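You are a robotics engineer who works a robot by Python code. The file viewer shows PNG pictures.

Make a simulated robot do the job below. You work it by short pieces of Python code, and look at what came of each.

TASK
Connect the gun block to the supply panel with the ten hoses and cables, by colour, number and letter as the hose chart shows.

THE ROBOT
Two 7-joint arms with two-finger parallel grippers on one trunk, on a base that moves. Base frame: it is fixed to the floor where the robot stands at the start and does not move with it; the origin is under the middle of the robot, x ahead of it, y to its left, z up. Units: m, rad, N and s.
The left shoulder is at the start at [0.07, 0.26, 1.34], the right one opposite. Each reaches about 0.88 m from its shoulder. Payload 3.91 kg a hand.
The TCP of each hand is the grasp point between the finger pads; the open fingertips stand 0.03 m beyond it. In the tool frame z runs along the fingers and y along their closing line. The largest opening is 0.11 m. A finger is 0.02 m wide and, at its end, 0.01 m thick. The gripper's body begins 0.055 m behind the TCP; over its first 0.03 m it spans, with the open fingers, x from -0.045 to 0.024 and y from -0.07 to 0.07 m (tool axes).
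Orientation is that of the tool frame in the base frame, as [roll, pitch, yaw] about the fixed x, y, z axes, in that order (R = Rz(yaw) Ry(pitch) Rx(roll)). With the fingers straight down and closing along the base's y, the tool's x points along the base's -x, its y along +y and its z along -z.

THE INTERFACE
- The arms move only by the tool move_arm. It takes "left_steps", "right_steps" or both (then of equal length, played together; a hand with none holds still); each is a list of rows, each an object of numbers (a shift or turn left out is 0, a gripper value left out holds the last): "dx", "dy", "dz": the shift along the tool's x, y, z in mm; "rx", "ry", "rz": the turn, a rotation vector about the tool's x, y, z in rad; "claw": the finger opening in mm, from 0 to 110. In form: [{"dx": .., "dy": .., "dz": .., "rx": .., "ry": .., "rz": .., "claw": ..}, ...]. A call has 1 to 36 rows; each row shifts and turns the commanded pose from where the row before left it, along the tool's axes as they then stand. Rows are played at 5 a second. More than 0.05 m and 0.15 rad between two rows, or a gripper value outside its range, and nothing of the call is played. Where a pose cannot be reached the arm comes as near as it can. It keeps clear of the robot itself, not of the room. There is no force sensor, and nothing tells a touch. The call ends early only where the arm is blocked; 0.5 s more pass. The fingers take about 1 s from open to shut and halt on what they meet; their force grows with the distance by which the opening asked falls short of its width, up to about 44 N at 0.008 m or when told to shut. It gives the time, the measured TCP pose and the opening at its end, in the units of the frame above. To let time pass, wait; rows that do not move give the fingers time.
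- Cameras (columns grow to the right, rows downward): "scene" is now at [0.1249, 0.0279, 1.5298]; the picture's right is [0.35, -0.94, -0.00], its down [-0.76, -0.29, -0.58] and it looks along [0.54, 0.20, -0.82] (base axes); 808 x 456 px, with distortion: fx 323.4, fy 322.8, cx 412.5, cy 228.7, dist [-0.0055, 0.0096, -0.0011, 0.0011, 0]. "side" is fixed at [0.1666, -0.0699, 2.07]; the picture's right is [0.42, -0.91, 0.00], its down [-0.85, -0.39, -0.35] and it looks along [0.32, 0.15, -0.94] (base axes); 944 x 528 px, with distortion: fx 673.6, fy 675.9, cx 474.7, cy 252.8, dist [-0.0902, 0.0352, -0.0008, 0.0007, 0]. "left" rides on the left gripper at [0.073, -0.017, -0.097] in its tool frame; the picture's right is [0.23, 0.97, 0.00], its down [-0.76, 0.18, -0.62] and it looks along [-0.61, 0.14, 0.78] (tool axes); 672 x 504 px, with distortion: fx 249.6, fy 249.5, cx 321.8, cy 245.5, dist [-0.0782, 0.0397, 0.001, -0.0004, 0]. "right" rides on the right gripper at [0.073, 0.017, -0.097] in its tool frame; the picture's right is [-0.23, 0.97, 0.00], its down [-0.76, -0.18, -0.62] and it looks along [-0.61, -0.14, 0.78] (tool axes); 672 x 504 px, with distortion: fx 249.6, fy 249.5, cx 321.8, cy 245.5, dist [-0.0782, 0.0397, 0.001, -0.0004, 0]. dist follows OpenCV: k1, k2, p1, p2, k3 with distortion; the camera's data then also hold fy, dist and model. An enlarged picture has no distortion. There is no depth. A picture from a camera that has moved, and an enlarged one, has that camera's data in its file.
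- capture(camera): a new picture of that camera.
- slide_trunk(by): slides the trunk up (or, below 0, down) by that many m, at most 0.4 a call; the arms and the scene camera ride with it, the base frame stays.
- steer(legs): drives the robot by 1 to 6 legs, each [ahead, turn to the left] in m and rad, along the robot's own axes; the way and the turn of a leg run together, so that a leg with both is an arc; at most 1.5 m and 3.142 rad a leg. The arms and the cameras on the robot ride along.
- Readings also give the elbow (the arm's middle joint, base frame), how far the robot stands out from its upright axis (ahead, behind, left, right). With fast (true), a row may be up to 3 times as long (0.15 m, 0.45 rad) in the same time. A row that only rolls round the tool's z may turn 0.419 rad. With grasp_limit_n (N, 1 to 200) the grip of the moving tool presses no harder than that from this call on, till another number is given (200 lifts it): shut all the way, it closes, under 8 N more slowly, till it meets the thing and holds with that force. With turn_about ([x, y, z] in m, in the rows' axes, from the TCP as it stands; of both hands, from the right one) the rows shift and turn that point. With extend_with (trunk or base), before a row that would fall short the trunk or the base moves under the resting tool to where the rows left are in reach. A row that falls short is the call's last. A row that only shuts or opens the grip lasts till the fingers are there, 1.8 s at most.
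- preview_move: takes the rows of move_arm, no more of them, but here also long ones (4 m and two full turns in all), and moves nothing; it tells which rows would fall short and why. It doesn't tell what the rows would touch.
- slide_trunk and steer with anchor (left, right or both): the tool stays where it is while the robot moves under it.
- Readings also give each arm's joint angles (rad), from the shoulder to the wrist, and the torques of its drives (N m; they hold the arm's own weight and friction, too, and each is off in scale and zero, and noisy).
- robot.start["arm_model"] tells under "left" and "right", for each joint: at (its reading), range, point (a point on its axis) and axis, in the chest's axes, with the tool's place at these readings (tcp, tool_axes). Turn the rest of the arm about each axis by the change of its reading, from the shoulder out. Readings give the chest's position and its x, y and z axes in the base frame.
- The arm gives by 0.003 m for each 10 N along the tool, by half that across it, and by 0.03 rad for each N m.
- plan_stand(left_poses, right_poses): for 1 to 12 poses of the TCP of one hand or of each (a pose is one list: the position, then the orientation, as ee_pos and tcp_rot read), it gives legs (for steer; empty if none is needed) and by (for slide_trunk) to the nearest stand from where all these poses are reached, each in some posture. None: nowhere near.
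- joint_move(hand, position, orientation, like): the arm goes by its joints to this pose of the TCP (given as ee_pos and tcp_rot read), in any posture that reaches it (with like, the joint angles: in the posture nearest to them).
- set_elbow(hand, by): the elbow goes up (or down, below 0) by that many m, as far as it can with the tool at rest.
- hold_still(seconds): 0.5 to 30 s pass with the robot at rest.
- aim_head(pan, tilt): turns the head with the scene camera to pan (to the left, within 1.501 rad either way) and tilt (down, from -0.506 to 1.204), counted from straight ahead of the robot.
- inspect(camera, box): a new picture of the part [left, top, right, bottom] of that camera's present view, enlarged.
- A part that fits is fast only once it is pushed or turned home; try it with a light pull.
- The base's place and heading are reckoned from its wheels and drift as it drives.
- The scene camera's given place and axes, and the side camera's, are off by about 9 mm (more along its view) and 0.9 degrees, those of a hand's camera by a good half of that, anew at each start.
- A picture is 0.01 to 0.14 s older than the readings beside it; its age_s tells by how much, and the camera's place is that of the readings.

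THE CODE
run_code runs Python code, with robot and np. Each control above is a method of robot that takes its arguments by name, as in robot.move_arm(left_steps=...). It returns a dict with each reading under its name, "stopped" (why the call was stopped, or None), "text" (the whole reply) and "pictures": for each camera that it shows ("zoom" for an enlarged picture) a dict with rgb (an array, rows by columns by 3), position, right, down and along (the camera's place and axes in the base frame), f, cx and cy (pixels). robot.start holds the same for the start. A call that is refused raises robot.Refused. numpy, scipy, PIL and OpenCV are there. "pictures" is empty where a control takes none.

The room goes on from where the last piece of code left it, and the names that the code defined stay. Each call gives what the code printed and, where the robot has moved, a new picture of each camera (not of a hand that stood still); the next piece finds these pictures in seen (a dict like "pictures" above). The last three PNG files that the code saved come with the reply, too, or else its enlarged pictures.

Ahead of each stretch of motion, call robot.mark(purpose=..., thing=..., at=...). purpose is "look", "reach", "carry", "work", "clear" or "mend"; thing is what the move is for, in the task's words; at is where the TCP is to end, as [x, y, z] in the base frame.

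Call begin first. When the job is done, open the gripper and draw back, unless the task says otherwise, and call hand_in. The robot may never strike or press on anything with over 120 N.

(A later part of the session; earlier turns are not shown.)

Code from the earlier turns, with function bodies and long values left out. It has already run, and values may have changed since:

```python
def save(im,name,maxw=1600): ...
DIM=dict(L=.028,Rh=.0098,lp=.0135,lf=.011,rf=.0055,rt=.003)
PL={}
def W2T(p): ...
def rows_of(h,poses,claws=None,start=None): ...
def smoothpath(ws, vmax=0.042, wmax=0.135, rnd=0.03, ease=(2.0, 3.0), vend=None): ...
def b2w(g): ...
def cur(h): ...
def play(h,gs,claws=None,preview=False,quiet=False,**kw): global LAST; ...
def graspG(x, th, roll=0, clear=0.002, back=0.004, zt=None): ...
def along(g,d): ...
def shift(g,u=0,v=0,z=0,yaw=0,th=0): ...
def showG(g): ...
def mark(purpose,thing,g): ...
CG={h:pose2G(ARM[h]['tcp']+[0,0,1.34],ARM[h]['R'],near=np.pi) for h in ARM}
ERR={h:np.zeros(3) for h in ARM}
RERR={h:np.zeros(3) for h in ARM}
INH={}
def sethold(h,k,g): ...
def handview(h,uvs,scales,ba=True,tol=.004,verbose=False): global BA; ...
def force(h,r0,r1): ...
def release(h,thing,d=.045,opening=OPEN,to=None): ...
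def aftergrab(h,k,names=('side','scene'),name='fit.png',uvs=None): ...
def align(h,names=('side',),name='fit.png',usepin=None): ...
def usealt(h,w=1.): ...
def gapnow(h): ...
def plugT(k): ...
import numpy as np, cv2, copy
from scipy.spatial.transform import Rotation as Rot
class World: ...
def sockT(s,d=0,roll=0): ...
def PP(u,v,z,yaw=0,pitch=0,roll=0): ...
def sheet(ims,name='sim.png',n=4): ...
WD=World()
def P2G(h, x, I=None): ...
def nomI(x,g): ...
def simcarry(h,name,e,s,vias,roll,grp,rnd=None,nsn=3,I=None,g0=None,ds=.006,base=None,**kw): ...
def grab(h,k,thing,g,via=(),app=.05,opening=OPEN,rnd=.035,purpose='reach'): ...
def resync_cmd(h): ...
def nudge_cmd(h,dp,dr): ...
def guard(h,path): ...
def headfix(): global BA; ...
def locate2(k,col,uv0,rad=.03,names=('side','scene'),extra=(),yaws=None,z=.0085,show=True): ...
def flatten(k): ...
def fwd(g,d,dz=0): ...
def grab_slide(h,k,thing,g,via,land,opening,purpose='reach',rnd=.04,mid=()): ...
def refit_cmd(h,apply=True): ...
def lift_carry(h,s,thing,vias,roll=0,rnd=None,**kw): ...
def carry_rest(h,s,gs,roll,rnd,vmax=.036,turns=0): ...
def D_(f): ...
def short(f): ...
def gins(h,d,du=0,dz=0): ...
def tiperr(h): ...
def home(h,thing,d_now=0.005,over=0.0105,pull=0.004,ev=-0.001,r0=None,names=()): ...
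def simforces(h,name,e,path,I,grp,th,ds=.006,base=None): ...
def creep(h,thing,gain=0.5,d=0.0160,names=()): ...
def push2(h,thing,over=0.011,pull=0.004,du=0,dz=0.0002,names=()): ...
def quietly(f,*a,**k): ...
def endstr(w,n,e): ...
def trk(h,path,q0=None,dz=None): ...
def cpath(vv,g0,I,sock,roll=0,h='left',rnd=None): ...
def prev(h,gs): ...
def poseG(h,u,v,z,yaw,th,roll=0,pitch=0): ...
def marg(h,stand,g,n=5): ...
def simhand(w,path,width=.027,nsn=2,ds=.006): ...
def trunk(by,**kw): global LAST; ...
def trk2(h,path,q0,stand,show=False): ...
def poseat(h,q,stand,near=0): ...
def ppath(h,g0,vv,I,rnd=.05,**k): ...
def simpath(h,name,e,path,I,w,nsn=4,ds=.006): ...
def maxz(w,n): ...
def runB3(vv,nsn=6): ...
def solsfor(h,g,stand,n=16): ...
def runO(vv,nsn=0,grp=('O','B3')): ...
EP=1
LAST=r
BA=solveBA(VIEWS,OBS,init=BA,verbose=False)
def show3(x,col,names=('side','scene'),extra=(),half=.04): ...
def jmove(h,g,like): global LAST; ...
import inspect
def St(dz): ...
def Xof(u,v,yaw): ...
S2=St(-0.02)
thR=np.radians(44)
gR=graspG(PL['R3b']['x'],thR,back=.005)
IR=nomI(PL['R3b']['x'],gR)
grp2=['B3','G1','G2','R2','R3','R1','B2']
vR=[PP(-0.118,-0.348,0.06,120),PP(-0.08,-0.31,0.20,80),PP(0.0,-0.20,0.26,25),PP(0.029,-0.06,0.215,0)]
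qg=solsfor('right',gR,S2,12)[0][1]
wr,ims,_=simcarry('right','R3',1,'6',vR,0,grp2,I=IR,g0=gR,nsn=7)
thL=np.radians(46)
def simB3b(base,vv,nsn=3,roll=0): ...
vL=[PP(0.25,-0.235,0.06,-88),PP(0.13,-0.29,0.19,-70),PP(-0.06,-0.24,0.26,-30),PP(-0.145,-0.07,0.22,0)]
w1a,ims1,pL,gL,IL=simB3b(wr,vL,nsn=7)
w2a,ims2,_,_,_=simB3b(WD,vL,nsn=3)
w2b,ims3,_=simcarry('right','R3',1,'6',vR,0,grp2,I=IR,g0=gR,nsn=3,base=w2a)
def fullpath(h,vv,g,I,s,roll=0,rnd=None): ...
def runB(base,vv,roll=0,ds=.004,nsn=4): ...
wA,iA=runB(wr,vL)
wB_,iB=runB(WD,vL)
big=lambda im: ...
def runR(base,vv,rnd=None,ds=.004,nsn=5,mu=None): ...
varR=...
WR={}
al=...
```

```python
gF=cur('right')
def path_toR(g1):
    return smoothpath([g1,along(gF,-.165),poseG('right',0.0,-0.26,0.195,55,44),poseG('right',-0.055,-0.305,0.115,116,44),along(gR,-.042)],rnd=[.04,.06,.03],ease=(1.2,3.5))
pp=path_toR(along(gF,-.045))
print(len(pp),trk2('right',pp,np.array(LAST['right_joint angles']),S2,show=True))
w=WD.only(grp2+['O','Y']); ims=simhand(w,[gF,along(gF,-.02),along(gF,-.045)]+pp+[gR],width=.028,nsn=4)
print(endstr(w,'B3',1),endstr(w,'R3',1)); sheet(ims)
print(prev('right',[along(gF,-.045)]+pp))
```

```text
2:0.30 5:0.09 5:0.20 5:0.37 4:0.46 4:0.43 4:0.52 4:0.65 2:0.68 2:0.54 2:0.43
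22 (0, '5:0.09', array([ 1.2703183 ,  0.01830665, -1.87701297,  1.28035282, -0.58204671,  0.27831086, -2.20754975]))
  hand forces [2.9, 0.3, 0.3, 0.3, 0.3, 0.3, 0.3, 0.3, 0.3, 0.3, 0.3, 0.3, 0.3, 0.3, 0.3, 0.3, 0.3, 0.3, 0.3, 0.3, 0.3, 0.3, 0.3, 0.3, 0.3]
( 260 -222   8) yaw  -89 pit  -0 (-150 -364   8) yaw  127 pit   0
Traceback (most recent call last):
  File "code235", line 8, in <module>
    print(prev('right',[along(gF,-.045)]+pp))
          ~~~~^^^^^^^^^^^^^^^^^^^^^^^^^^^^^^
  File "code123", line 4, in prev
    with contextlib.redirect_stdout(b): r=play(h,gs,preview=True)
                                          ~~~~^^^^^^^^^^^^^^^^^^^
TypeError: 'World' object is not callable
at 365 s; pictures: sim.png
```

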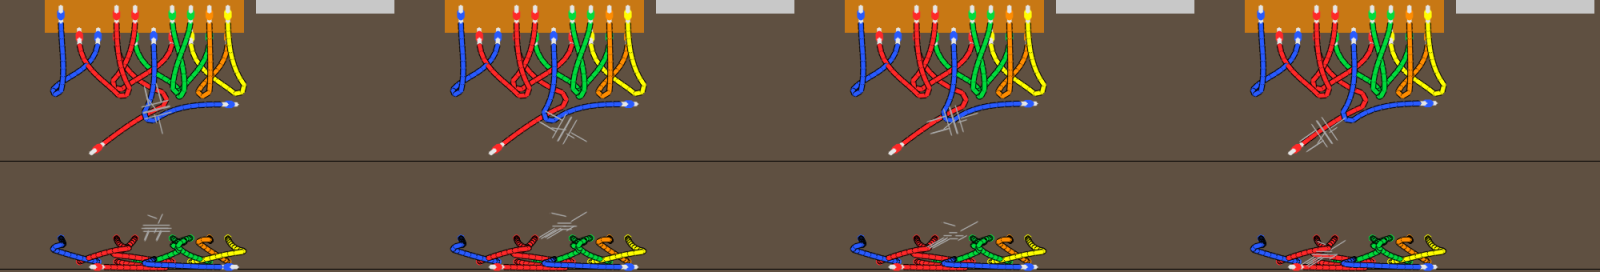

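```python
import types,dis
mine=set('wr wc wa wA wB wB2 wB_ w1a w2a w2b St S2 pre preA ra var RES gs pa pb pp al big P x e I grp grp2 WR DZ via path ok pt Rt_ cams qg qgA qR th dz s b m q p g u v yaw k n f z r t0 w xa xb xr x0 xk g0 g9 gA gF g6 gG gR gL gup gpre IA IB IR IL pc_ pa_ pL p1 p2 iA iB m_ fs ims ims1 ims2 ims3 allims routes Xof fullpath runB runR simB3b varR vB vR vL thB thR thL time datetime copy shutil'.split())
def gl(co):
    out=set(i.argval for i in dis.get_instructions(co) if i.opname=='LOAD_GLOBAL')
    for c in co.co_consts:
        if isinstance(c,types.CodeType): out|=gl(c)
    return out
fns={k:v for k,v in list(globals().items()) if isinstance(v,types.FunctionType)}
fns.update({'World.'+k:v for k,v in vars(World).items() if isinstance(v,types.FunctionType)})
use={}
for k_,v_ in fns.items():
    if k_ in mine or k_ in('path_toR','gl'): continue
    for n_ in gl(v_.__code__)&mine: use.setdefault(n_,[]).append(k_)
print(use)
print(short(b2w)); print(short(cur)); print(short(play))
```

```text
{'w2b': ['play', 'mark', 'track', 'jmove'], 'gG': ['runB3'], 'th': ['runB3'], 'I': ['runB3'], 'copy': ['World.only']}
EP ifnotto L1 #'e' EP tup2 BA CONTAINS_OP: ifnotto L2 <L1> np .array g float call2 RET 
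 <L2> BA #'e' EP tup2 [] =>e np .array g float call2 =>g Rot .from_rotvec #0 #0 e #2 [] list3 call1 .apply g #None #3 BINARY_SLICE: call1 e #0 [] e #1 [] #0 list3 op+ g #None #3 STORE_SLICE: g #3 [] e #2 [] op+= []= g RET
b2w CG h [] call1 RET
gs GET_ITER: LOAD_FAST_AND_CLEAR:g list0 GET_ITER: <L1> FOR_ITER:to L2 =>g w2b g call1 LIST_APPEND: JUMP_BACKWARD:to L1 <L2> END_FOR: ; =>gs =>g gs GET_ITER: LOAD_FAST_AND_CLEAR:g list0 GET_ITER: <L3> FOR_ITER:to L4 =>g G2pose g call1 LIST_APPEND: JUMP_BACKWARD:to L3 <L4> END_FOR: ; =>poses =>g rows_of h, poses claws G2pose CG h [] call1 call4 =>rows 
 preview ifnotto L8 
 len rows call1 #36 cmpbool(>) ifnotto L7 
 sorted set np .linspace #0 len rows call1 #1 op- #36 call3 .round call0 .astype int call1 call1 call1 =>ix rows_of h, ix GET_ITER: LOAD_FAST_AND_CLEAR:i list0 GET_ITER: <L5> FOR_ITER:to L6 =>ldi, poses i [] LIST_APPEND: JUMP_BACKWARD:to L5 <L6> END_FOR: ; =>i #None G2pose CG h [] call1 call4 =>rows 
 <L7> robot .preview_move #() BUILD_MAP: h #'_steps' op+ rows BUILD_MAP: DICT_MERGE: CALL_FUNCTION_EX: =>r print len gs call1 #'rows;' r #'text' [] call3 ; r RET 
 <L8> int np .ceil len rows call1 #36 op/ call1 call1 =>nch np .linspace #0 len rows call1 nch #1 op+ call3 .round call0 .astype int call1 =>cuts 
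 zip cuts #None #-1 BINARY_SLICE: cuts #1 #None BINARY_SLICE: call2 GET_ITER: <L9> EXTENDED_ARG: FOR_ITER:to L16 UNPACK_SEQUENCE: =>a, b 
 robot .move_arm #() BUILD_MAP: h #'_steps' op+ rows, a b BINARY_SLICE: BUILD_MAP: DICT_MERGE: kw DICT_MERGE: CALL_FUNCTION_EX: =>ldr, r =>GLAST gs, b #1 op- [] .copy call0 CG h []= LOG .append h CG h [] .copy call0 r .items call0 GET_ITER: LOAD_FAST_AND_CLEAR:k LOAD_FAST_AND_CLEAR:v BUILD_MAP: GET_ITER: <L10> FOR_ITER:to L12 UNPACK_SEQUENCE: =>k =>v k #'pictures' cmpbool(!=) ifto L11 JUMP_BACKWARD:to L10 <L11> k v MAP_ADD: JUMP_BACKWARD:to L10 <L12> END_FOR: ; =>v =>k tup3 call1 ; 
 poseof r, h call2 UNPACK_SEQUENCE: =>p =>R poses, b #1 op- [] UNPACK_SEQUENCE: =>pc =>Rc 
 quiet ifnotto L13 r #'stopped' [] ifnotto L14 
 <L13> print h #'t=%.1f' r #'clock' [] op% #'stopped' r #'stopped' [] #'err(table mm)' p pc op- tf call0 #1 [] op@ #1000.0 op* .round #1 call1 #'rot mrad' _log R Rc .T op@ call1 tf call0 #1 [] op@ #1000.0 op* .round #1 call1 #'grip %.1f' r, h #'_grip_width' op+ [] #1000.0 op* op% #'q' np .round r, h #'_joint angles' op+ [] #2 call2 call11 ; 
 <L14> r #'stopped' [] ifto L15 np .linalg .norm p pc op- call1 #0.02 cmpbool(>) ifto L15 EXTENDED_ARG: JUMP_BACKWARD:to L9 
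 <L15> print r #'text' [] call1 ; RuntimeError #'move ended short' call1 RAISE_VARARGS: 
 <L16> END_FOR: ; 
 LOAD_FAST_CHECK:r RET ; =>g RERAISE: ; =>g RERAISE: ; =>i RERAISE: ; =>v =>k RERAISE:
at 365 s; pictures: none, as the robot has not moved
```

```python
def w2b(g):
    if not EP or ('e',EP) not in BA: return np.array(g,float)
    e_=BA[('e',EP)]; g=np.array(g,float)
    g[:3]=Rot.from_rotvec([0,0,-e_[2]]).apply(g[:3]-np.array([e_[0],e_[1],0])); g[3]-=e_[2]
    return g
print(np.abs(w2b(cur('right'))-CG['right']).max(), np.abs(b2w(w2b(gR))-gR).max())
print(short(mark)); print(short(jmove))
def path_toR(g1):
    return smoothpath([g1,poseG('right',0.029,-0.135,0.165,3,44),poseG('right',0.0,-0.255,0.19,58,44),poseG('right',-0.055,-0.305,0.115,116,44),along(gR,-.042)],rnd=[.035,.06,.03],ease=(1.2,3.5))
pp=path_toR(along(gF,-.045))
print(len(pp),trk2('right',pp,np.array(LAST['right_joint angles']),S2,show=True))
print(prev('right',[along(gF,-.045)]+pp))
```

```text
0.0 5.551115123125783e-17
robot .mark purpose, thing w2b g call1 #None #3 BINARY_SLICE: GET_ITER: LOAD_FAST_AND_CLEAR:x list0 GET_ITER: <L1> FOR_ITER:to L2 =>x float x call1 LIST_APPEND: JUMP_BACKWARD:to L1 <L2> END_FOR: ; =>x #('purpose', 'thing', 'at') callkw3 ; RETURN_CONST:None ; =>x RERAISE:
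w2b g call1 =>gb G2pose gb call1 UNPACK_SEQUENCE: =>p, R 
 robot .joint_move h, p GET_ITER: LOAD_FAST_AND_CLEAR:a list0 GET_ITER: <L1> FOR_ITER:to L2 =>a float a call1 LIST_APPEND: JUMP_BACKWARD:to L1 <L2> END_FOR: ; =>a Rot .from_matrix R call1 .as_euler #'xyz' call1 GET_ITER: LOAD_FAST_AND_CLEAR:a list0 GET_ITER: <L3> FOR_ITER:to L4 =>a float a call1 LIST_APPEND: JUMP_BACKWARD:to L3 <L4> END_FOR: ; =>a like GET_ITER: LOAD_FAST_AND_CLEAR:a list0 GET_ITER: <L5> FOR_ITER:to L6 =>a float a call1 LIST_APPEND: JUMP_BACKWARD:to L5 <L6> END_FOR: ; =>a #('hand', 'position', 'orientation', 'like') callkw4 =>r 
 r =>GLAST np .array gb float call2 CG h []= len LOG call1 LOG0 h []= LOG .append h CG h [] .copy call0 r .items call0 GET_ITER: LOAD_FAST_AND_CLEAR:k LOAD_FAST_AND_CLEAR:v BUILD_MAP: GET_ITER: <L7> FOR_ITER:to L9 UNPACK_SEQUENCE: =>k, v k #'pictures' cmpbool(!=) ifto L8 JUMP_BACKWARD:to L7 <L8> k, v MAP_ADD: JUMP_BACKWARD:to L7 <L9> END_FOR: ; =>v =>k tup3 call1 ; 
 poseof r, h call2 UNPACK_SEQUENCE: =>pm, Rm print h #'t=%.1f' r #'clock' [] op% r #'stopped' [] #'err' pm, p op- tf call0 #1 [] op@ #1000 op* .round #1 call1 _log Rm, R .T op@ call1 tf call0 #1 [] op@ #1000 op* .round #1 call1 np .round r, h #'_joint angles' op+ [] #2 call2 call7 ; 
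 r RET ; =>a RERAISE: ; =>a RERAISE: ; =>a RERAISE: ; =>v =>k RERAISE:
2:0.31 5:0.11 5:0.23 5:0.41 4:0.48 4:0.45 4:0.53 4:0.66 2:0.68 2:0.54 2:0.43
22 (0, '5:0.11', array([ 1.26855761,  0.01872383, -1.87328208,  1.27976217, -0.58580876,  0.27715842, -2.21023357]))
every row is in reach
at 365 s; pictures: scene, side
```

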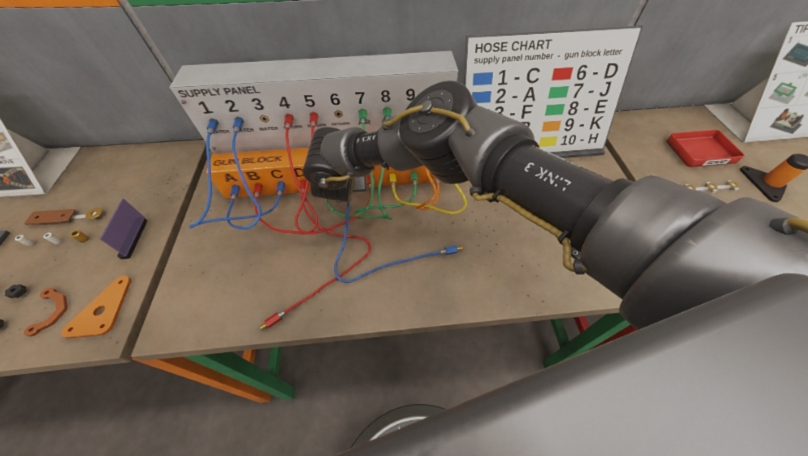

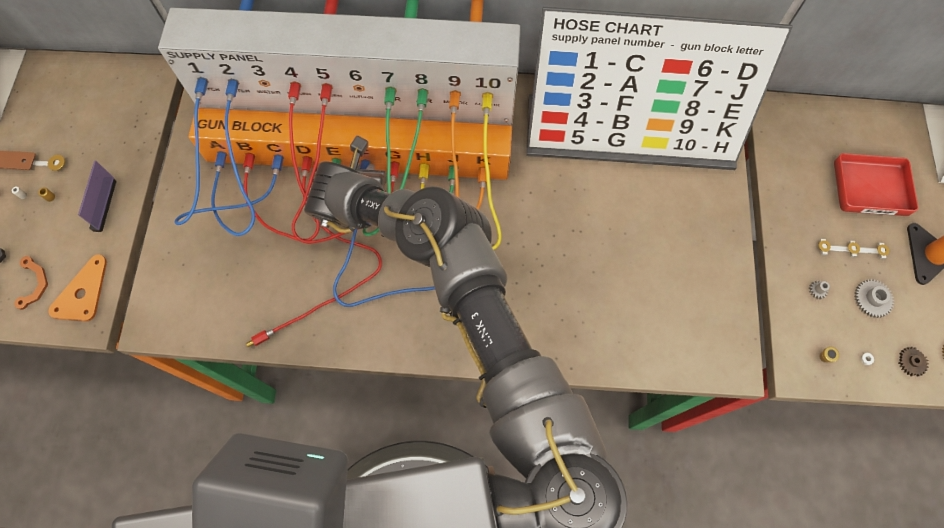

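```python
release('right','blue hose at gun block socket F',d=.045,opening=28)
refit_cmd('right')
pp=path_toR(cur('right'))
guard('right',pp)
mark('reach','red hose 6-D, panel end',gR)
n=len(pp)
r=play('right',pp,[None]*(n//2)+[32]*(n-n//2))
refit_cmd('right')
cams,pt,Rt_=handview('right',[(320,185)],[4.5])
xk=PL['R3b']['x'].copy()
xa=locate2('R3b','red',(-0.1275,-0.356),0.006,names=(),extra=[cams[0]],show=True)
print((W2T(xk[:3])*1000).round(1), (plugT('R3b')[:3]*1000).round(1))
```

```text
cmd offset 4 [1.6 0.4 0.4] [1.5 2.3 4. ]
  margins 2:0.33 5:0.10 5:0.36 4:0.44 4:0.52 3:0.66 2:0.53 2:0.42 2:0.42
right t=371.6 stopped None err(table mm) [-1.1  2.8  1.3] rot mrad [-4.7 -5.5 -2.4] grip 32.4 q [ 1.4  -0.02 -2.12  1.32 -0.32  0.34 -2.01]
  cmd offset 5 [-0.4  0.6  0.4] [-1.1 -0.9 -1.1]
  view R117 [] 0 marks
  true-cmd [-0.9  2.5  0.5] [-3.7 -4.  -1.1]
  scores [1.57]
  R3b [-127.9 -356.3    8.7] [124.2   0.7  -0.4] n 153 med 0.020 inl 0.95 sd [0.15 0.06 0.33]
[-127.5 -356.     8.3] [-127.9 -356.3    8.7]
at 372 s; pictures: scene, right, side, loc.png
```

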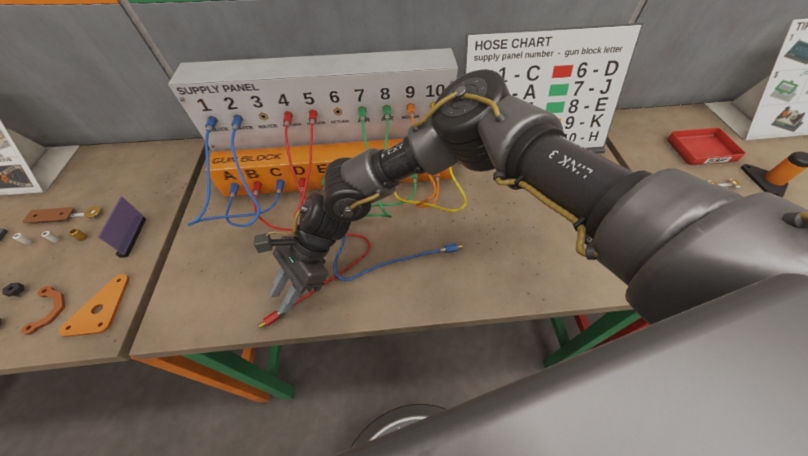

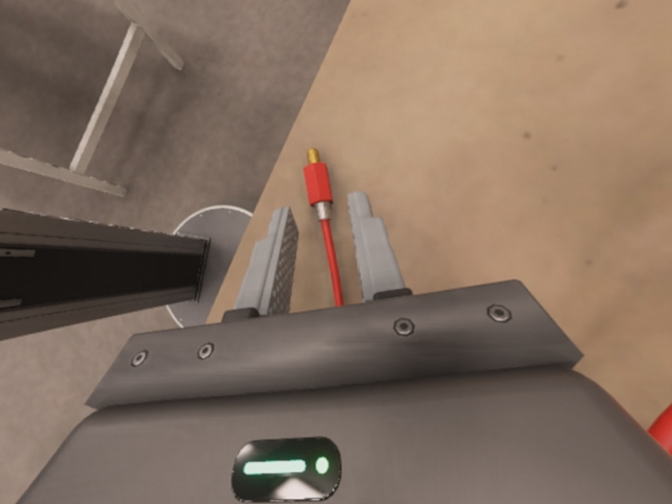

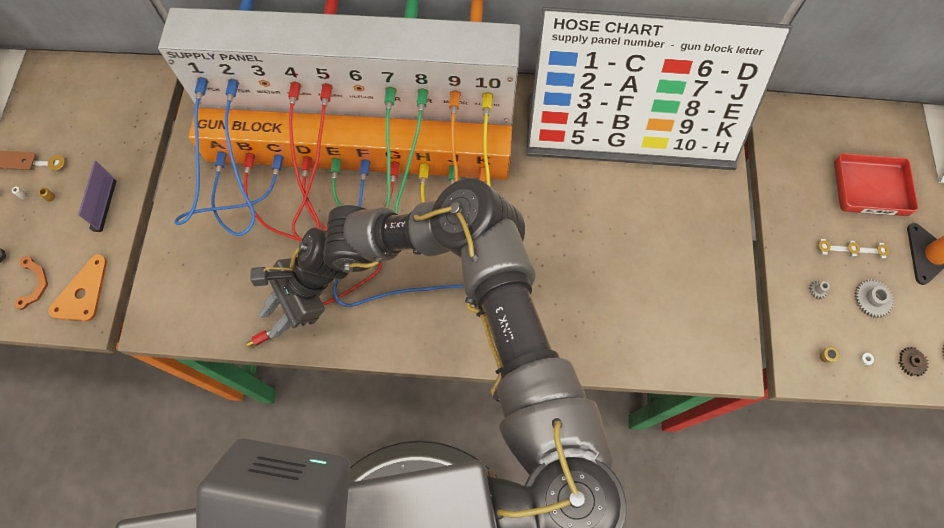

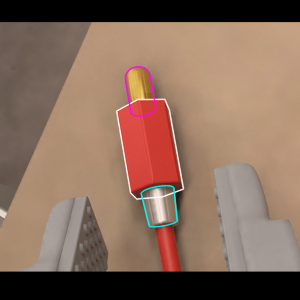

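```python
x=PL['R3b']['x']; x[:3]=(x[:3]+xk[:3])/2; x[2]=BA['g'][8]+.0083; x[4]=0
gR=graspG(x,thR,back=.005,clear=.0018)
gRc=gR.copy(); gRc[:3]-=.5*ERR['right']
mark('reach','red hose 6-D, panel end',gR)
r=play('right',[along(gRc,-d) for d in (.029,.016,.006,.0015,0)]+[gRc],[None]*5+[0])
sethold('right','R3b',gR)
cams=aftergrab('right','R3b',names=())
```

```text
right t=373.6 stopped None err(table mm) [0.7 1.7 0.6] rot mrad [-2.1  1.1 -1.6] grip 17.5 q [ 1.32 -0.09 -2.14  1.23 -0.3   0.33 -2.03]
  view R118 [] 0 marks
  true-cmd [1.2 1.6 0.5] [-1.5  1.2 -1.3]
  in-hand shift(table mm) [ 0.01 -0.35  0.13] deg [0.1 0.6 0.9] y_tool -0.29 n 74 med 0.070 inl 0.96 sd [0.14 0.09 0.29] [0.3 0.5 1.3]
  in tool: c [-0.48 -0.29 30.35] tilt to axis 43.5 pad below axis 6.3 skew -0.1 grip 17.5
at 374 s; pictures: scene, right, side, fit.png
```

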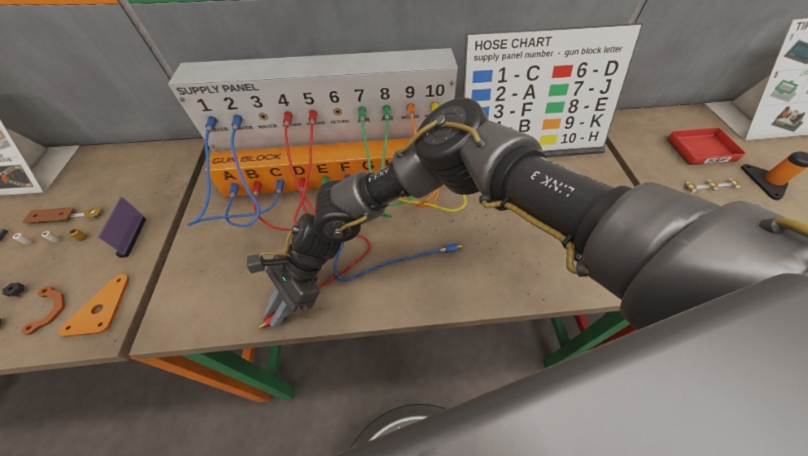

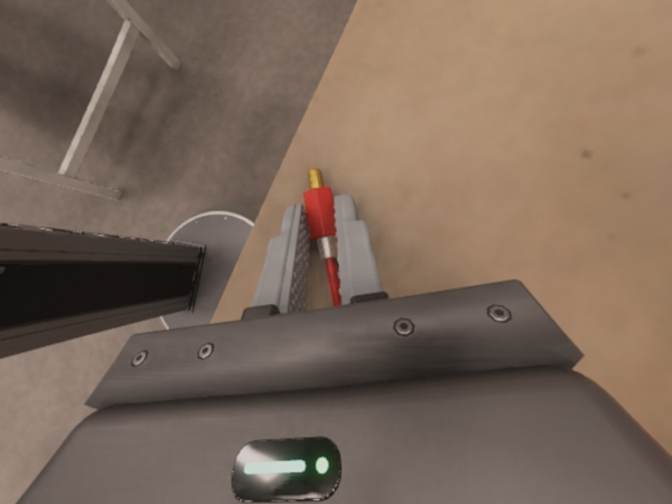

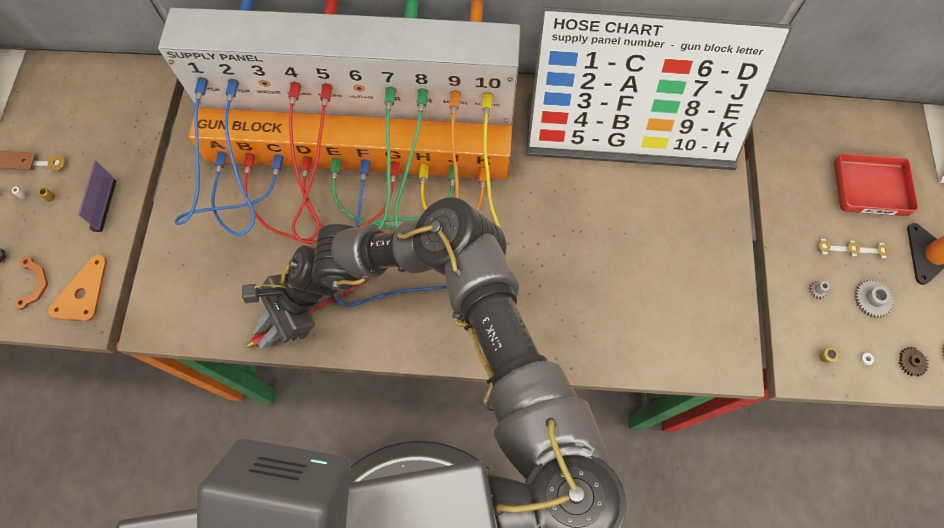

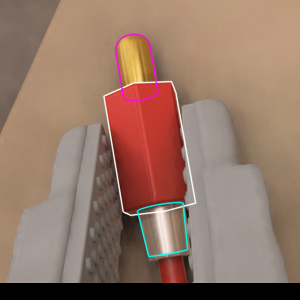

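```python
ERR['right'][:]=0; RERR['right'][:]=0
vR=[PP(-0.125,-0.352,0.06,120),PP(-0.12,-0.31,0.195,82),PP(-0.045,-0.195,0.26,30),PP(0.029,-0.06,0.212,0)]
p=cpath(vR,cur('right'),INH['right'],'6',0,'right')
print(trk2('right',p,np.array(LAST['right_joint angles']),S2,show=True))
t=prev('right',p); print(t)
if 'every row' in str(t):
    ok=lift_carry('right','6','red hose to panel socket 6',vR,0,[.04,.06,.06,.04])
    if ok:
        align('right',names=()); print(tiperr('right')*1000)
```

```text
2:0.31 2:0.41 2:0.49 2:0.50 2:0.49 5:0.41 5:0.27 5:0.23 5:0.25 5:0.30 2:0.31 2:0.30
(0, '5:0.23', array([ 1.59823182, -0.10424849, -1.94000209,  0.81495   , -1.02420825, -0.43172593, -0.41000911]))
every row is in reach
  margins 2:0.33 2:0.41 2:0.50 2:0.50 5:0.40 5:0.20 5:0.18 2:0.34 2:0.31 2:0.32
right t=379.3 stopped None err(table mm) [-0.3  2.  -3. ] rot mrad [ 2.5 -2.6  1.1] grip 17.4 q [ 1.65 -0.12 -2.07  0.85 -1.   -0.35 -0.3 ]
  view R119 ['6'] 0 marks
  true-cmd [-0.4  1.7 -2.6] [ 3.6 -2.9  1.4]
  tip-socket u -0.45 z -2.36, face gap 18.73, yaw 0.1 pitch 0.2
  in-hand shift(table mm) [-0.03  0.56  0.03] deg [0.2 0.2 1.8] y_tool -0.32 n 64 med 0.048 inl 1.00 sd [0.16 0.13 0.29] [0.3 0.7 0.8]
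  tip-socket u -0.60 z -2.26, face gap 18.17, yaw 0.3 pitch 0.4
[0.44274397 2.53803613]
at 379 s; pictures: scene, right, side, fit.png
```

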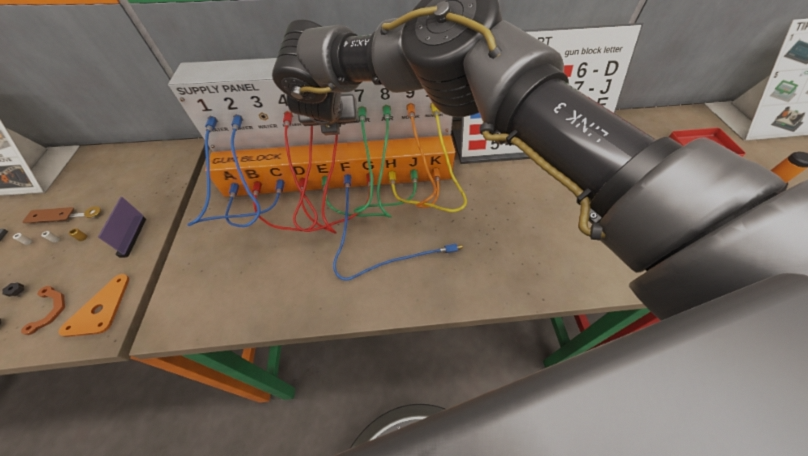

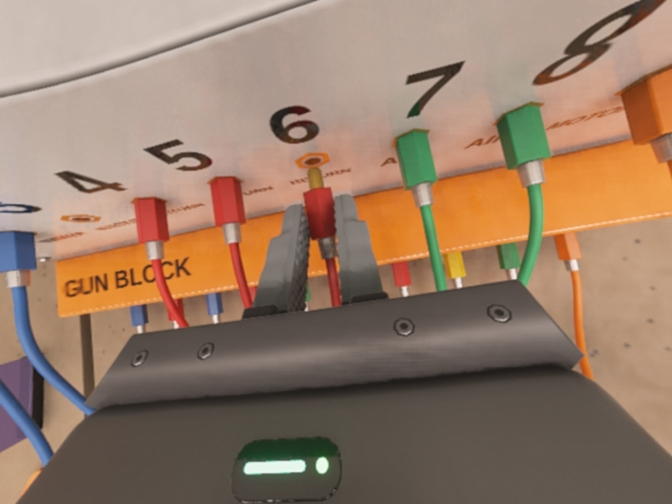

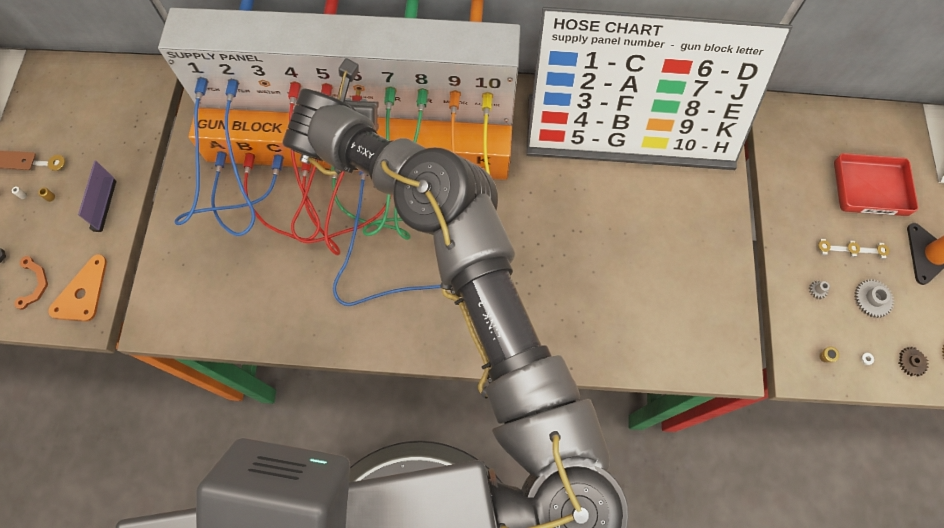

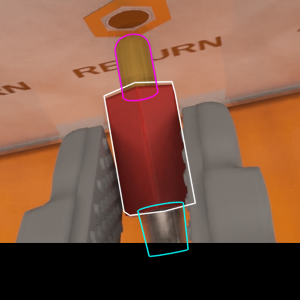

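```python
usealt('right',.5)
creep('right','red hose into panel socket 6',gain=.65,d=.0165)
```

```text
view R120 [] 0 marks
  true-cmd [-0.2  0.9 -1. ] [-0.4 -5.7  6.2]
  tip-socket u -0.13 z 0.43, face gap 17.37, yaw 0.3 pitch -0.2
  in-hand shift(table mm) [-0.    0.26  0.04] deg [0.2 0.1 1.2] y_tool -0.31 n 64 med 0.042 inl 1.00 sd [0.16 0.13 0.29] [0.3 0.7 0.8]
  tip-socket u -0.21 z 0.55, face gap 17.11, yaw 0.4 pitch -0.1
  next correction [-0.05 -0.63]
at 380 s; pictures: scene, side, fit.png
```

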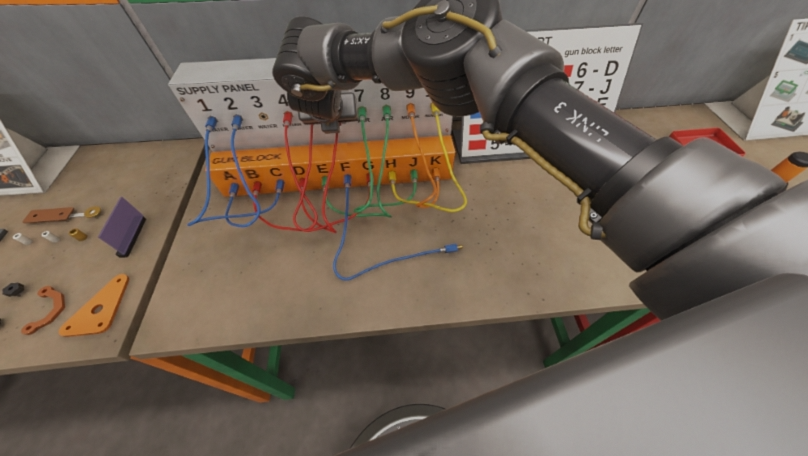

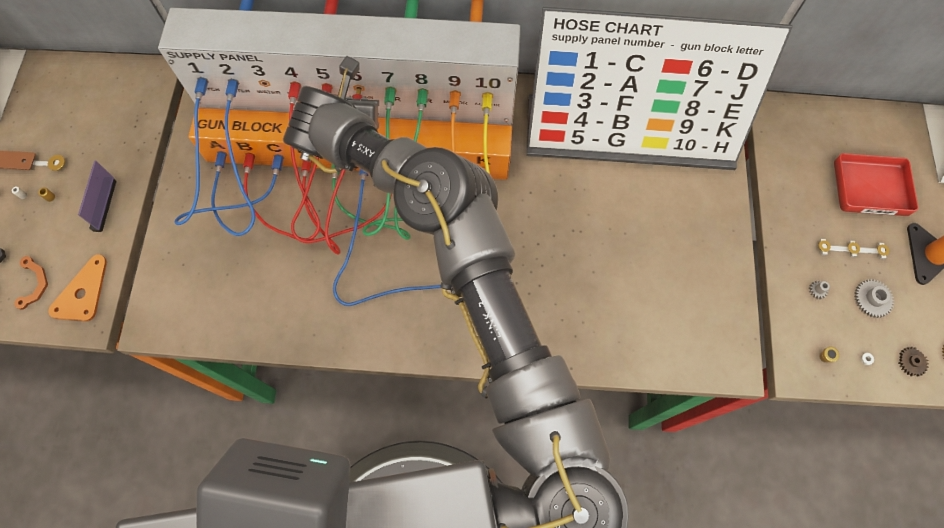

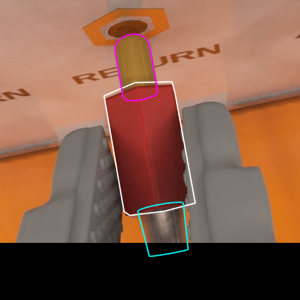

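```python
usealt('right',.5)
ok=push2('right','red hose into panel socket 6',du=0.0001,dz=0.0003,over=.0115,pull=.006)
print(ok)
```

```text
entered: gap 13.1
PIN DID NOT ENTER
False
at 381 s; pictures: scene, right, side
```

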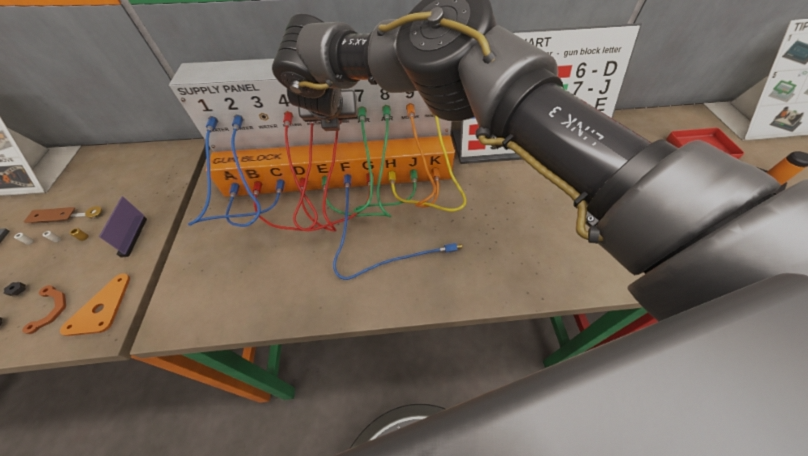

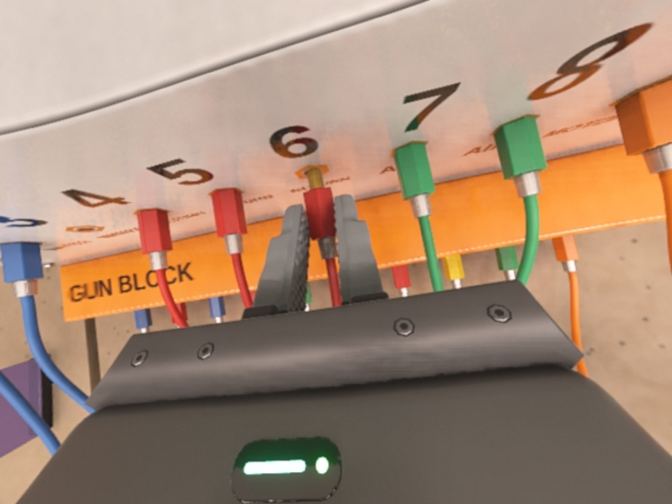

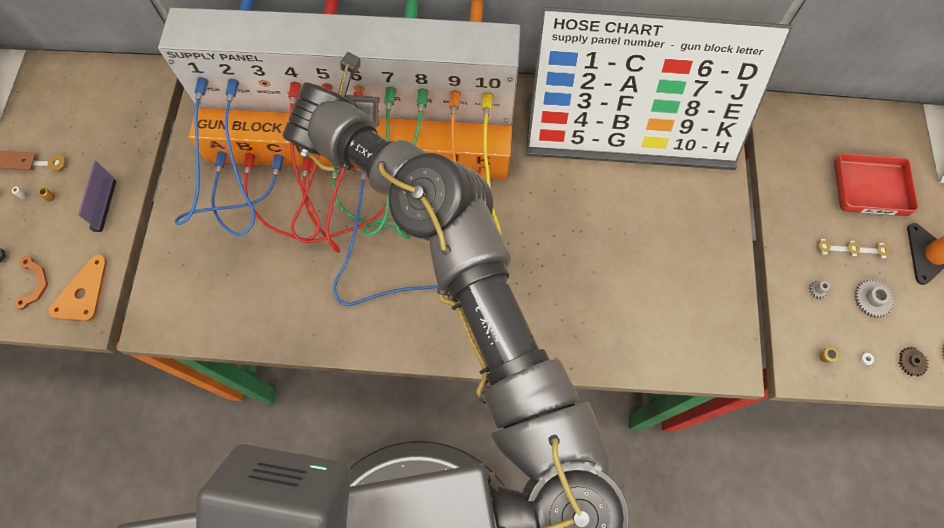

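```python
E0=ERR['right'].copy(); RE0=RERR['right'].copy(); r00=INH['right']['r0']
print(force('right',r00,LAST))
gcmd=cur('right')
align('right',names=())
r=robot.inspect(camera='right',box=[280,140,360,220]); save(r['pictures']['zoom']['rgb'],'z.png')
print(short(home)); print(short(gins)); print(short(gapnow)); print(DIM)
```

```text
[-2.3 15.6  0.7]
  view R121 [] 0 marks
  true-cmd [ 1.3 -6.7  1.2] [-14.7  -3.8   2.1]
  tip-socket u 1.71 z 1.80, face gap 12.94, yaw -0.2 pitch -0.8
  in-hand shift(table mm) [ 0.06 -0.58  0.07] deg [0.2 0.6 0.5] y_tool -0.24 n 72 med 0.066 inl 0.74 sd [0.1  0.11 0.28] [0.3 0.5 0.9]
  tip-socket u 1.69 z 2.18, face gap 13.52, yaw -0.1 pitch -0.2
MAKE_CELL:d_now MAKE_CELL:g0 
 cur h call1 =>g0 d_now g0 tup2 #<code object <lambda> at 0x7fb4daab8030, file "code104", line 3> MAKE_FUNCTION: SET_FUNCTION_ATTRIBUTE:closure =>ldg, r0 ifto L1 ; INH h [] #'r0' [] <L1> =>r0 
 mark #'work' thing, g #0 call1 call3 ; 
 play h #0.0005 #-0.0045 #-0.0085 over neg tup4 GET_ITER: LOAD_FAST_AND_CLEAR:d list0 GET_ITER: <L2> FOR_ITER:to L3 =>ldd, g d call1 LIST_APPEND: JUMP_BACKWARD:to L2 <L3> END_FOR: ; =>d #True #('quiet',) callkw3 ; 
 gapnow h call1 =>gp print #'  pressed: gap %.1f' gp #1000 op* op% #'force' force h, r0 LAST call3 call3 ; 
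 gp #0.002 cmpbool(>) ifnotto L4 print #'NOT HOME' call1 ; RETURN_CONST:False 
 <L4> play h #(-0.006, 0) #(0, 0.5) pull #1 tup2 tup3 GET_ITER: LOAD_FAST_AND_CLEAR:d LOAD_FAST_AND_CLEAR:k list0 GET_ITER: <L5> FOR_ITER:to L6 UNPACK_SEQUENCE: =>d, k shift g d call1 k, ev op* #('v',) callkw2 LIST_APPEND: JUMP_BACKWARD:to L5 <L6> END_FOR: ; =>k =>d #True #('quiet',) callkw3 ; 
 print #'  pulled: gap %.1f' gapnow h call1 #1000 op* op% #'force' force h, r0 LAST call3 call3 ; 
 seated h, names call2 RET ; =>d RERAISE: ; =>k =>d RERAISE:
INH h [] =>I 
 unwrap comp h insertG h, I #'sock' [] d, I #'roll' [] du, dz call6 call2 cur h call1 #3 [] call2 RET
INH h [] =>I poseof LAST h call2 UNPACK_SEQUENCE: =>p, R fk h np .array LAST h #'_joint angles' op+ [] call1 call2 UNPACK_SEQUENCE: =>t, Rf ; =>_ 
 b2w pose2G p, R CG h [] #3 [] #('near',) callkw3 call1 =>g G2pose g call1 UNPACK_SEQUENCE: =>p, R p, R I #'c' [] I #'R' [] #None #None BUILD_SLICE: #0 tup2 [] DIM #'L' [] op* #2 op/ op+ op@ op+ =>f 
 f sockpos BA #'g' [] I #'sock' [] call2 op- tf call0 #1 [] #None #None BUILD_SLICE: #1 tup2 [] op@ neg RET
{'L': 0.0279, 'Rh': 0.00943, 'lp': 0.0145, 'lf': 0.011, 'rf': 0.0055, 'rt': 0.003}
at 381 s; pictures: fit.png, z.png
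```

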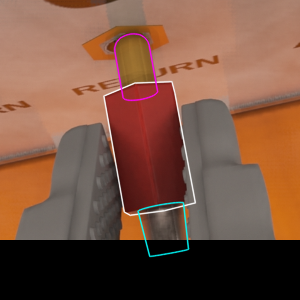

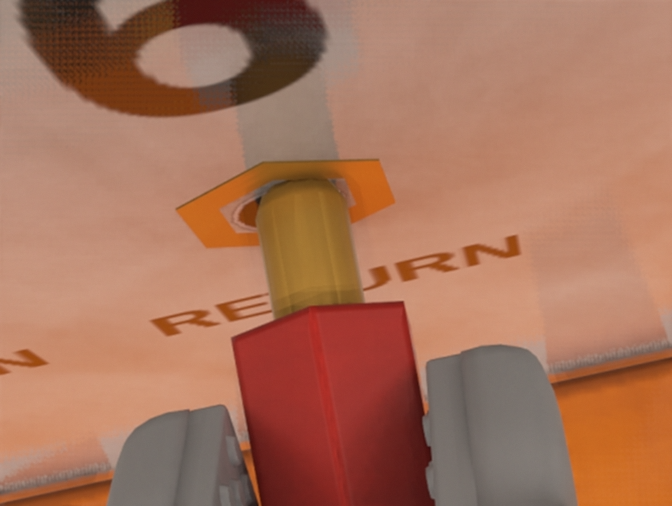

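```python
mark('work','red hose into panel socket 6',shift(gcmd,v=0.005))
rows=[shift(gcmd,u=-.0004,v=-.004,z=-.0004),shift(gcmd,u=-.0012,v=-.0072,z=-.0012),shift(gcmd,u=-.0014,v=-.0072,z=-.0014)]
r=play('right',rows,quiet=True)
print(gapnow('right')*1000, force('right',r00,LAST))
align('right',names=())
```

```text
12.294875380423662 [-0.1  0.7 -0.9]
  view R122 [] 0 marks
  true-cmd [ 1.8  0.1 -0.3] [-1.1 -0.9  3.6]
  tip-socket u 0.71 z -0.42, face gap 13.00, yaw -0.1 pitch -0.0
  in-hand shift(table mm) [ 0.04 -0.61 -0.  ] deg [0.2 0.  0.5] y_tool -0.26 n 72 med 0.045 inl 0.79 sd [0.1  0.11 0.28] [0.3 0.5 0.9]
  tip-socket u 0.66 z -0.40, face gap 13.61, yaw 0.0 pitch 0.0
at 382 s; pictures: scene, side, fit.png
```

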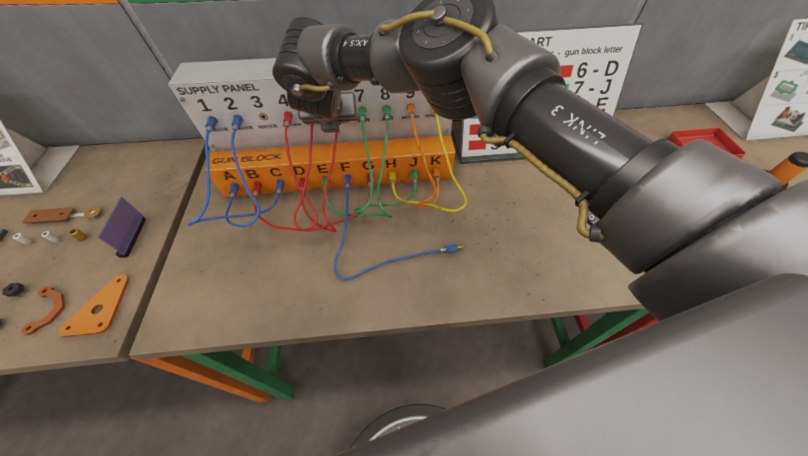

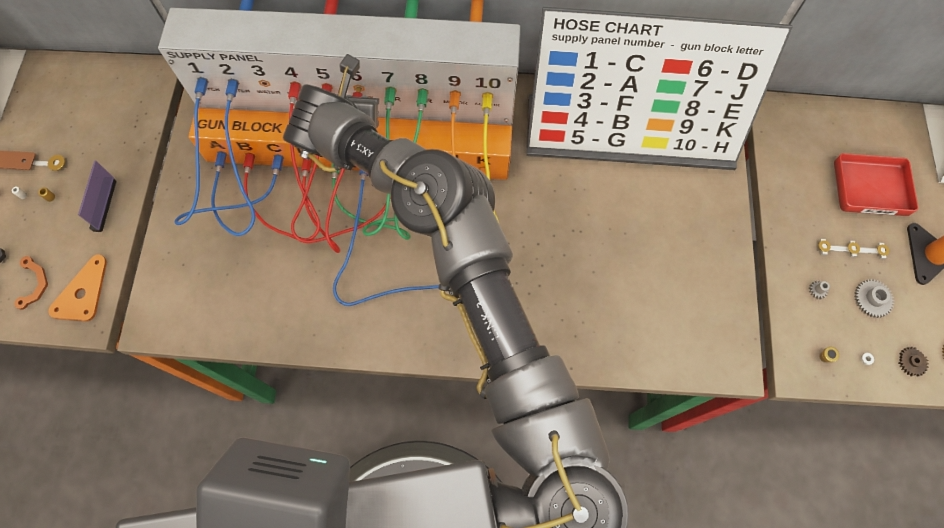

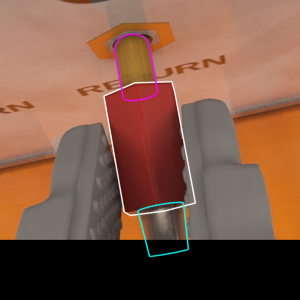

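```python
usealt('right',.8)
g1=cur('right'); r01=LAST
mark('work','red hose into panel socket 6',shift(g1,v=0.013))
r=play('right',[shift(g1,u=-.0005,v=.0015),shift(g1,u=-.0006,v=.0045),shift(g1,u=-.0006,v=.008)],quiet=True)
gp=gapnow('right'); print(gp*1000, force('right',r01,LAST))
if gp<.0098:
    ok=home('right','red hose into panel socket 6',d_now=.0053,over=.0115,pull=.006,ev=0,r0=r01); print(ok)
```

```text
6.547204141467773 [-2.6  4.4  0.8]
  pressed: gap -1.3 force [-5.1 22.5  1.4]
  pulled: gap 0.4 force [-0.3 -8.8 -1.2]
  view R123 [] 0 marks
  true-cmd [ 0.9  5.9 -1.5] [ 8.5 -0.5  0.9]
  in-hand shift(table mm) [ 0.03 -0.08 -0.02] deg [-0.   0.4  0.1] y_tool -0.25 n 24 med 0.048 inl 1.00 sd [0.15 0.16 0.46] [0.5 1.1 1. ]
  tip-socket u -0.69 z -0.91, face gap 0.22, yaw -0.2 pitch 0.9
True
at 385 s; pictures: scene, right, side, seat.png
```

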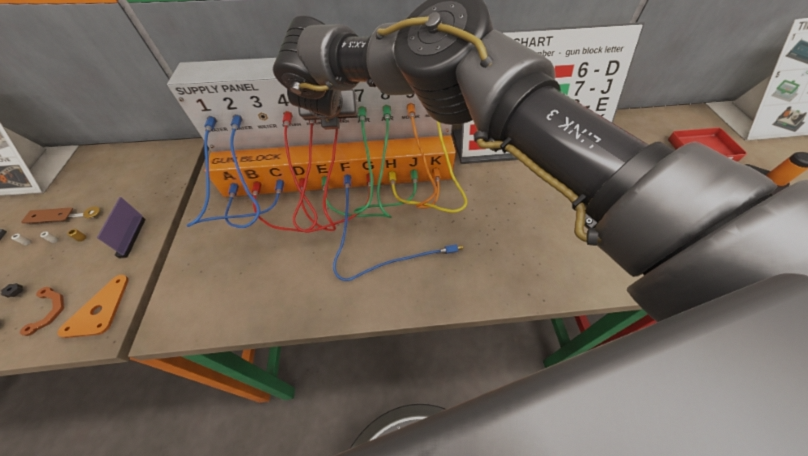

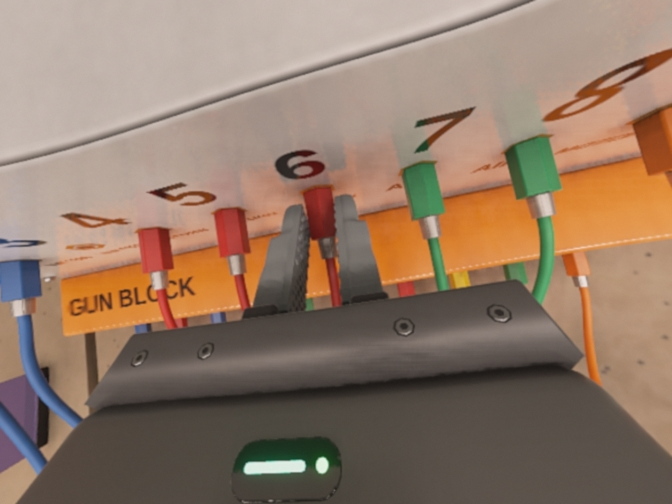

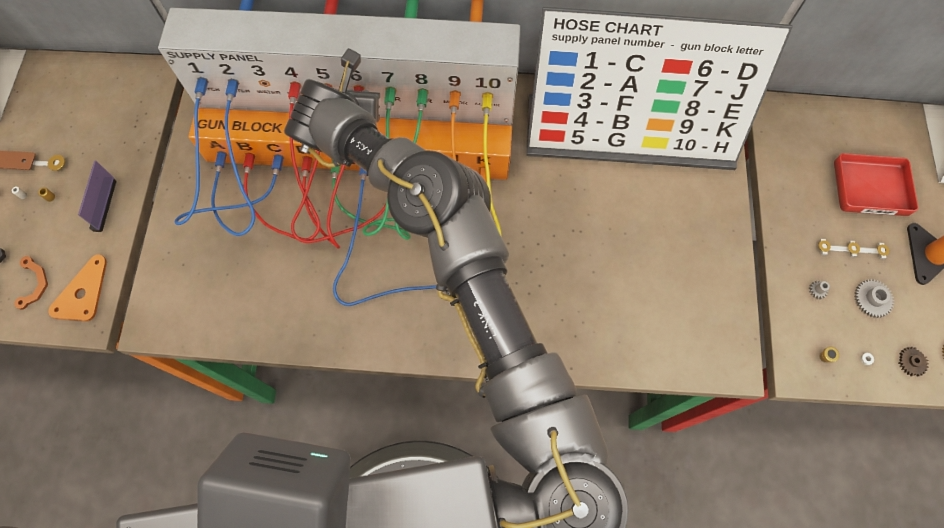

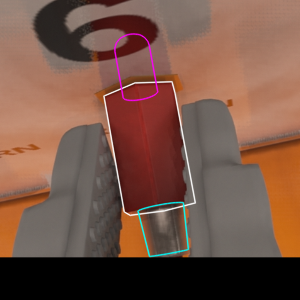

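```python
xb=locate2('B3b','blue',(0.268,-0.222),0.02,names=('scene',),show=True)
PL['B3b']['x'][2]=BA['g'][8]+.0083; PL['B3b']['x'][4]=0
print((plugT('B3b')[:3]*1000).round(1),np.degrees(plugT('B3b')[3]))
qL=np.array(LAST['left_joint angles']); print(qL.round(2), showG(cur('left')))
for th in [40,46,52]:
    g=graspG(PL['B3b']['x'],np.radians(th),back=.005); I_=nomI(PL['B3b']['x'],g)
    print(th,'grasp',[(round(float(s[0]),2),np.round(s[1],2).tolist()) for s in solsfor('left',g,S2,14)][:3])
    print(th,'sock3',[(round(float(s[0]),2),np.round(s[1],2).tolist()) for s in solsfor('left',P2G('left',sockT('3',-.012),I_),S2,14)][:3])
print(short(rows_of))
```

```text
scores [1.6]
  B3b [ 268.3 -226.5    8.4] [-84.6  -1.1  17.4] n 128 med 0.047 inl 0.84 sd [0.26 0.05 0.39]
[ 268.3 -226.5    8.3] -84.56711894754746
[ 1.5   1.35 -1.57  1.76 -1.04 -0.44 -0.91] (array([-546.1, -362.4,  215.5]), array([34.6, 34.4,  0.3]))
40 grasp [(0.17, [1.18, -0.23, -1.85, 0.96, -0.6, 0.15, -2.09]), (0.16, [0.97, -0.24, -1.29, 0.83, -0.95, -0.15, -2.56])]
40 sock3 [(0.32, [1.31, -0.05, -0.64, 0.36, -0.62, -0.71, -2.29]), (0.29, [1.55, -0.11, -2.19, 0.35, -0.62, 0.24, -0.98]), (0.13, [1.54, -0.27, 2.2, 0.31, 0.65, 0.23, 0.92])]
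46 grasp [(0.22, [0.99, -0.18, -1.43, 0.89, -0.81, 0.01, -2.48])]
46 sock3 [(0.46, [1.28, 0.06, -0.96, 0.6, -0.66, -0.59, -1.94]), (0.46, [1.47, 0.06, -1.67, 0.6, -0.66, -0.2, -1.33]), (0.08, [1.06, -0.32, 0.24, 0.72, 0.34, -0.93, 2.55])]
52 grasp [(0.25, [0.94, -0.15, -1.39, 0.89, -0.76, 0.08, -2.55]), (0.03, [0.63, -0.37, -0.29, 0.71, -1.1, -0.71, 2.91])]
52 sock3 [(0.56, [1.34, 0.15, -1.39, 0.77, -0.56, -0.44, -1.57]), (0.52, [1.52, 0.12, -1.92, 0.8, -0.47, -0.23, -1.1]), (0.44, [1.06, 0.04, -0.57, 0.82, -0.41, -0.79, -2.42])]
start ifto L1 ; CMD h [] <L1> UNPACK_SEQUENCE: =>p, R list0 =>rows 
 enumerate poses call1 GET_ITER: <L2> FOR_ITER:to L4 UNPACK_SEQUENCE: =>i UNPACK_SEQUENCE: =>p2, R2 
 R .T p2, p op- op@ #1000.0 op* =>d Rot .from_matrix R .T R2 op@ call1 .as_rotvec call0 =>r 
 dict float d #0 [] call1 float d #1 [] call1 float d #2 [] call1 float r #0 [] call1 float r #1 [] call1 float r #2 [] call1 #('dx', 'dy', 'dz', 'rx', 'ry', 'rz') callkw6 =>row 
 claws POP_JUMP_IF_NONE:to L3 claws, i [] POP_JUMP_IF_NONE:to L3 float claws, i [] call1 row #'claw' []= 
 <L3> rows .append row call1 ; p2, R2 =>R, p JUMP_BACKWARD:to L2 
 <L4> END_FOR: ; 
 rows RET
at 385 s; pictures: loc.png
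```

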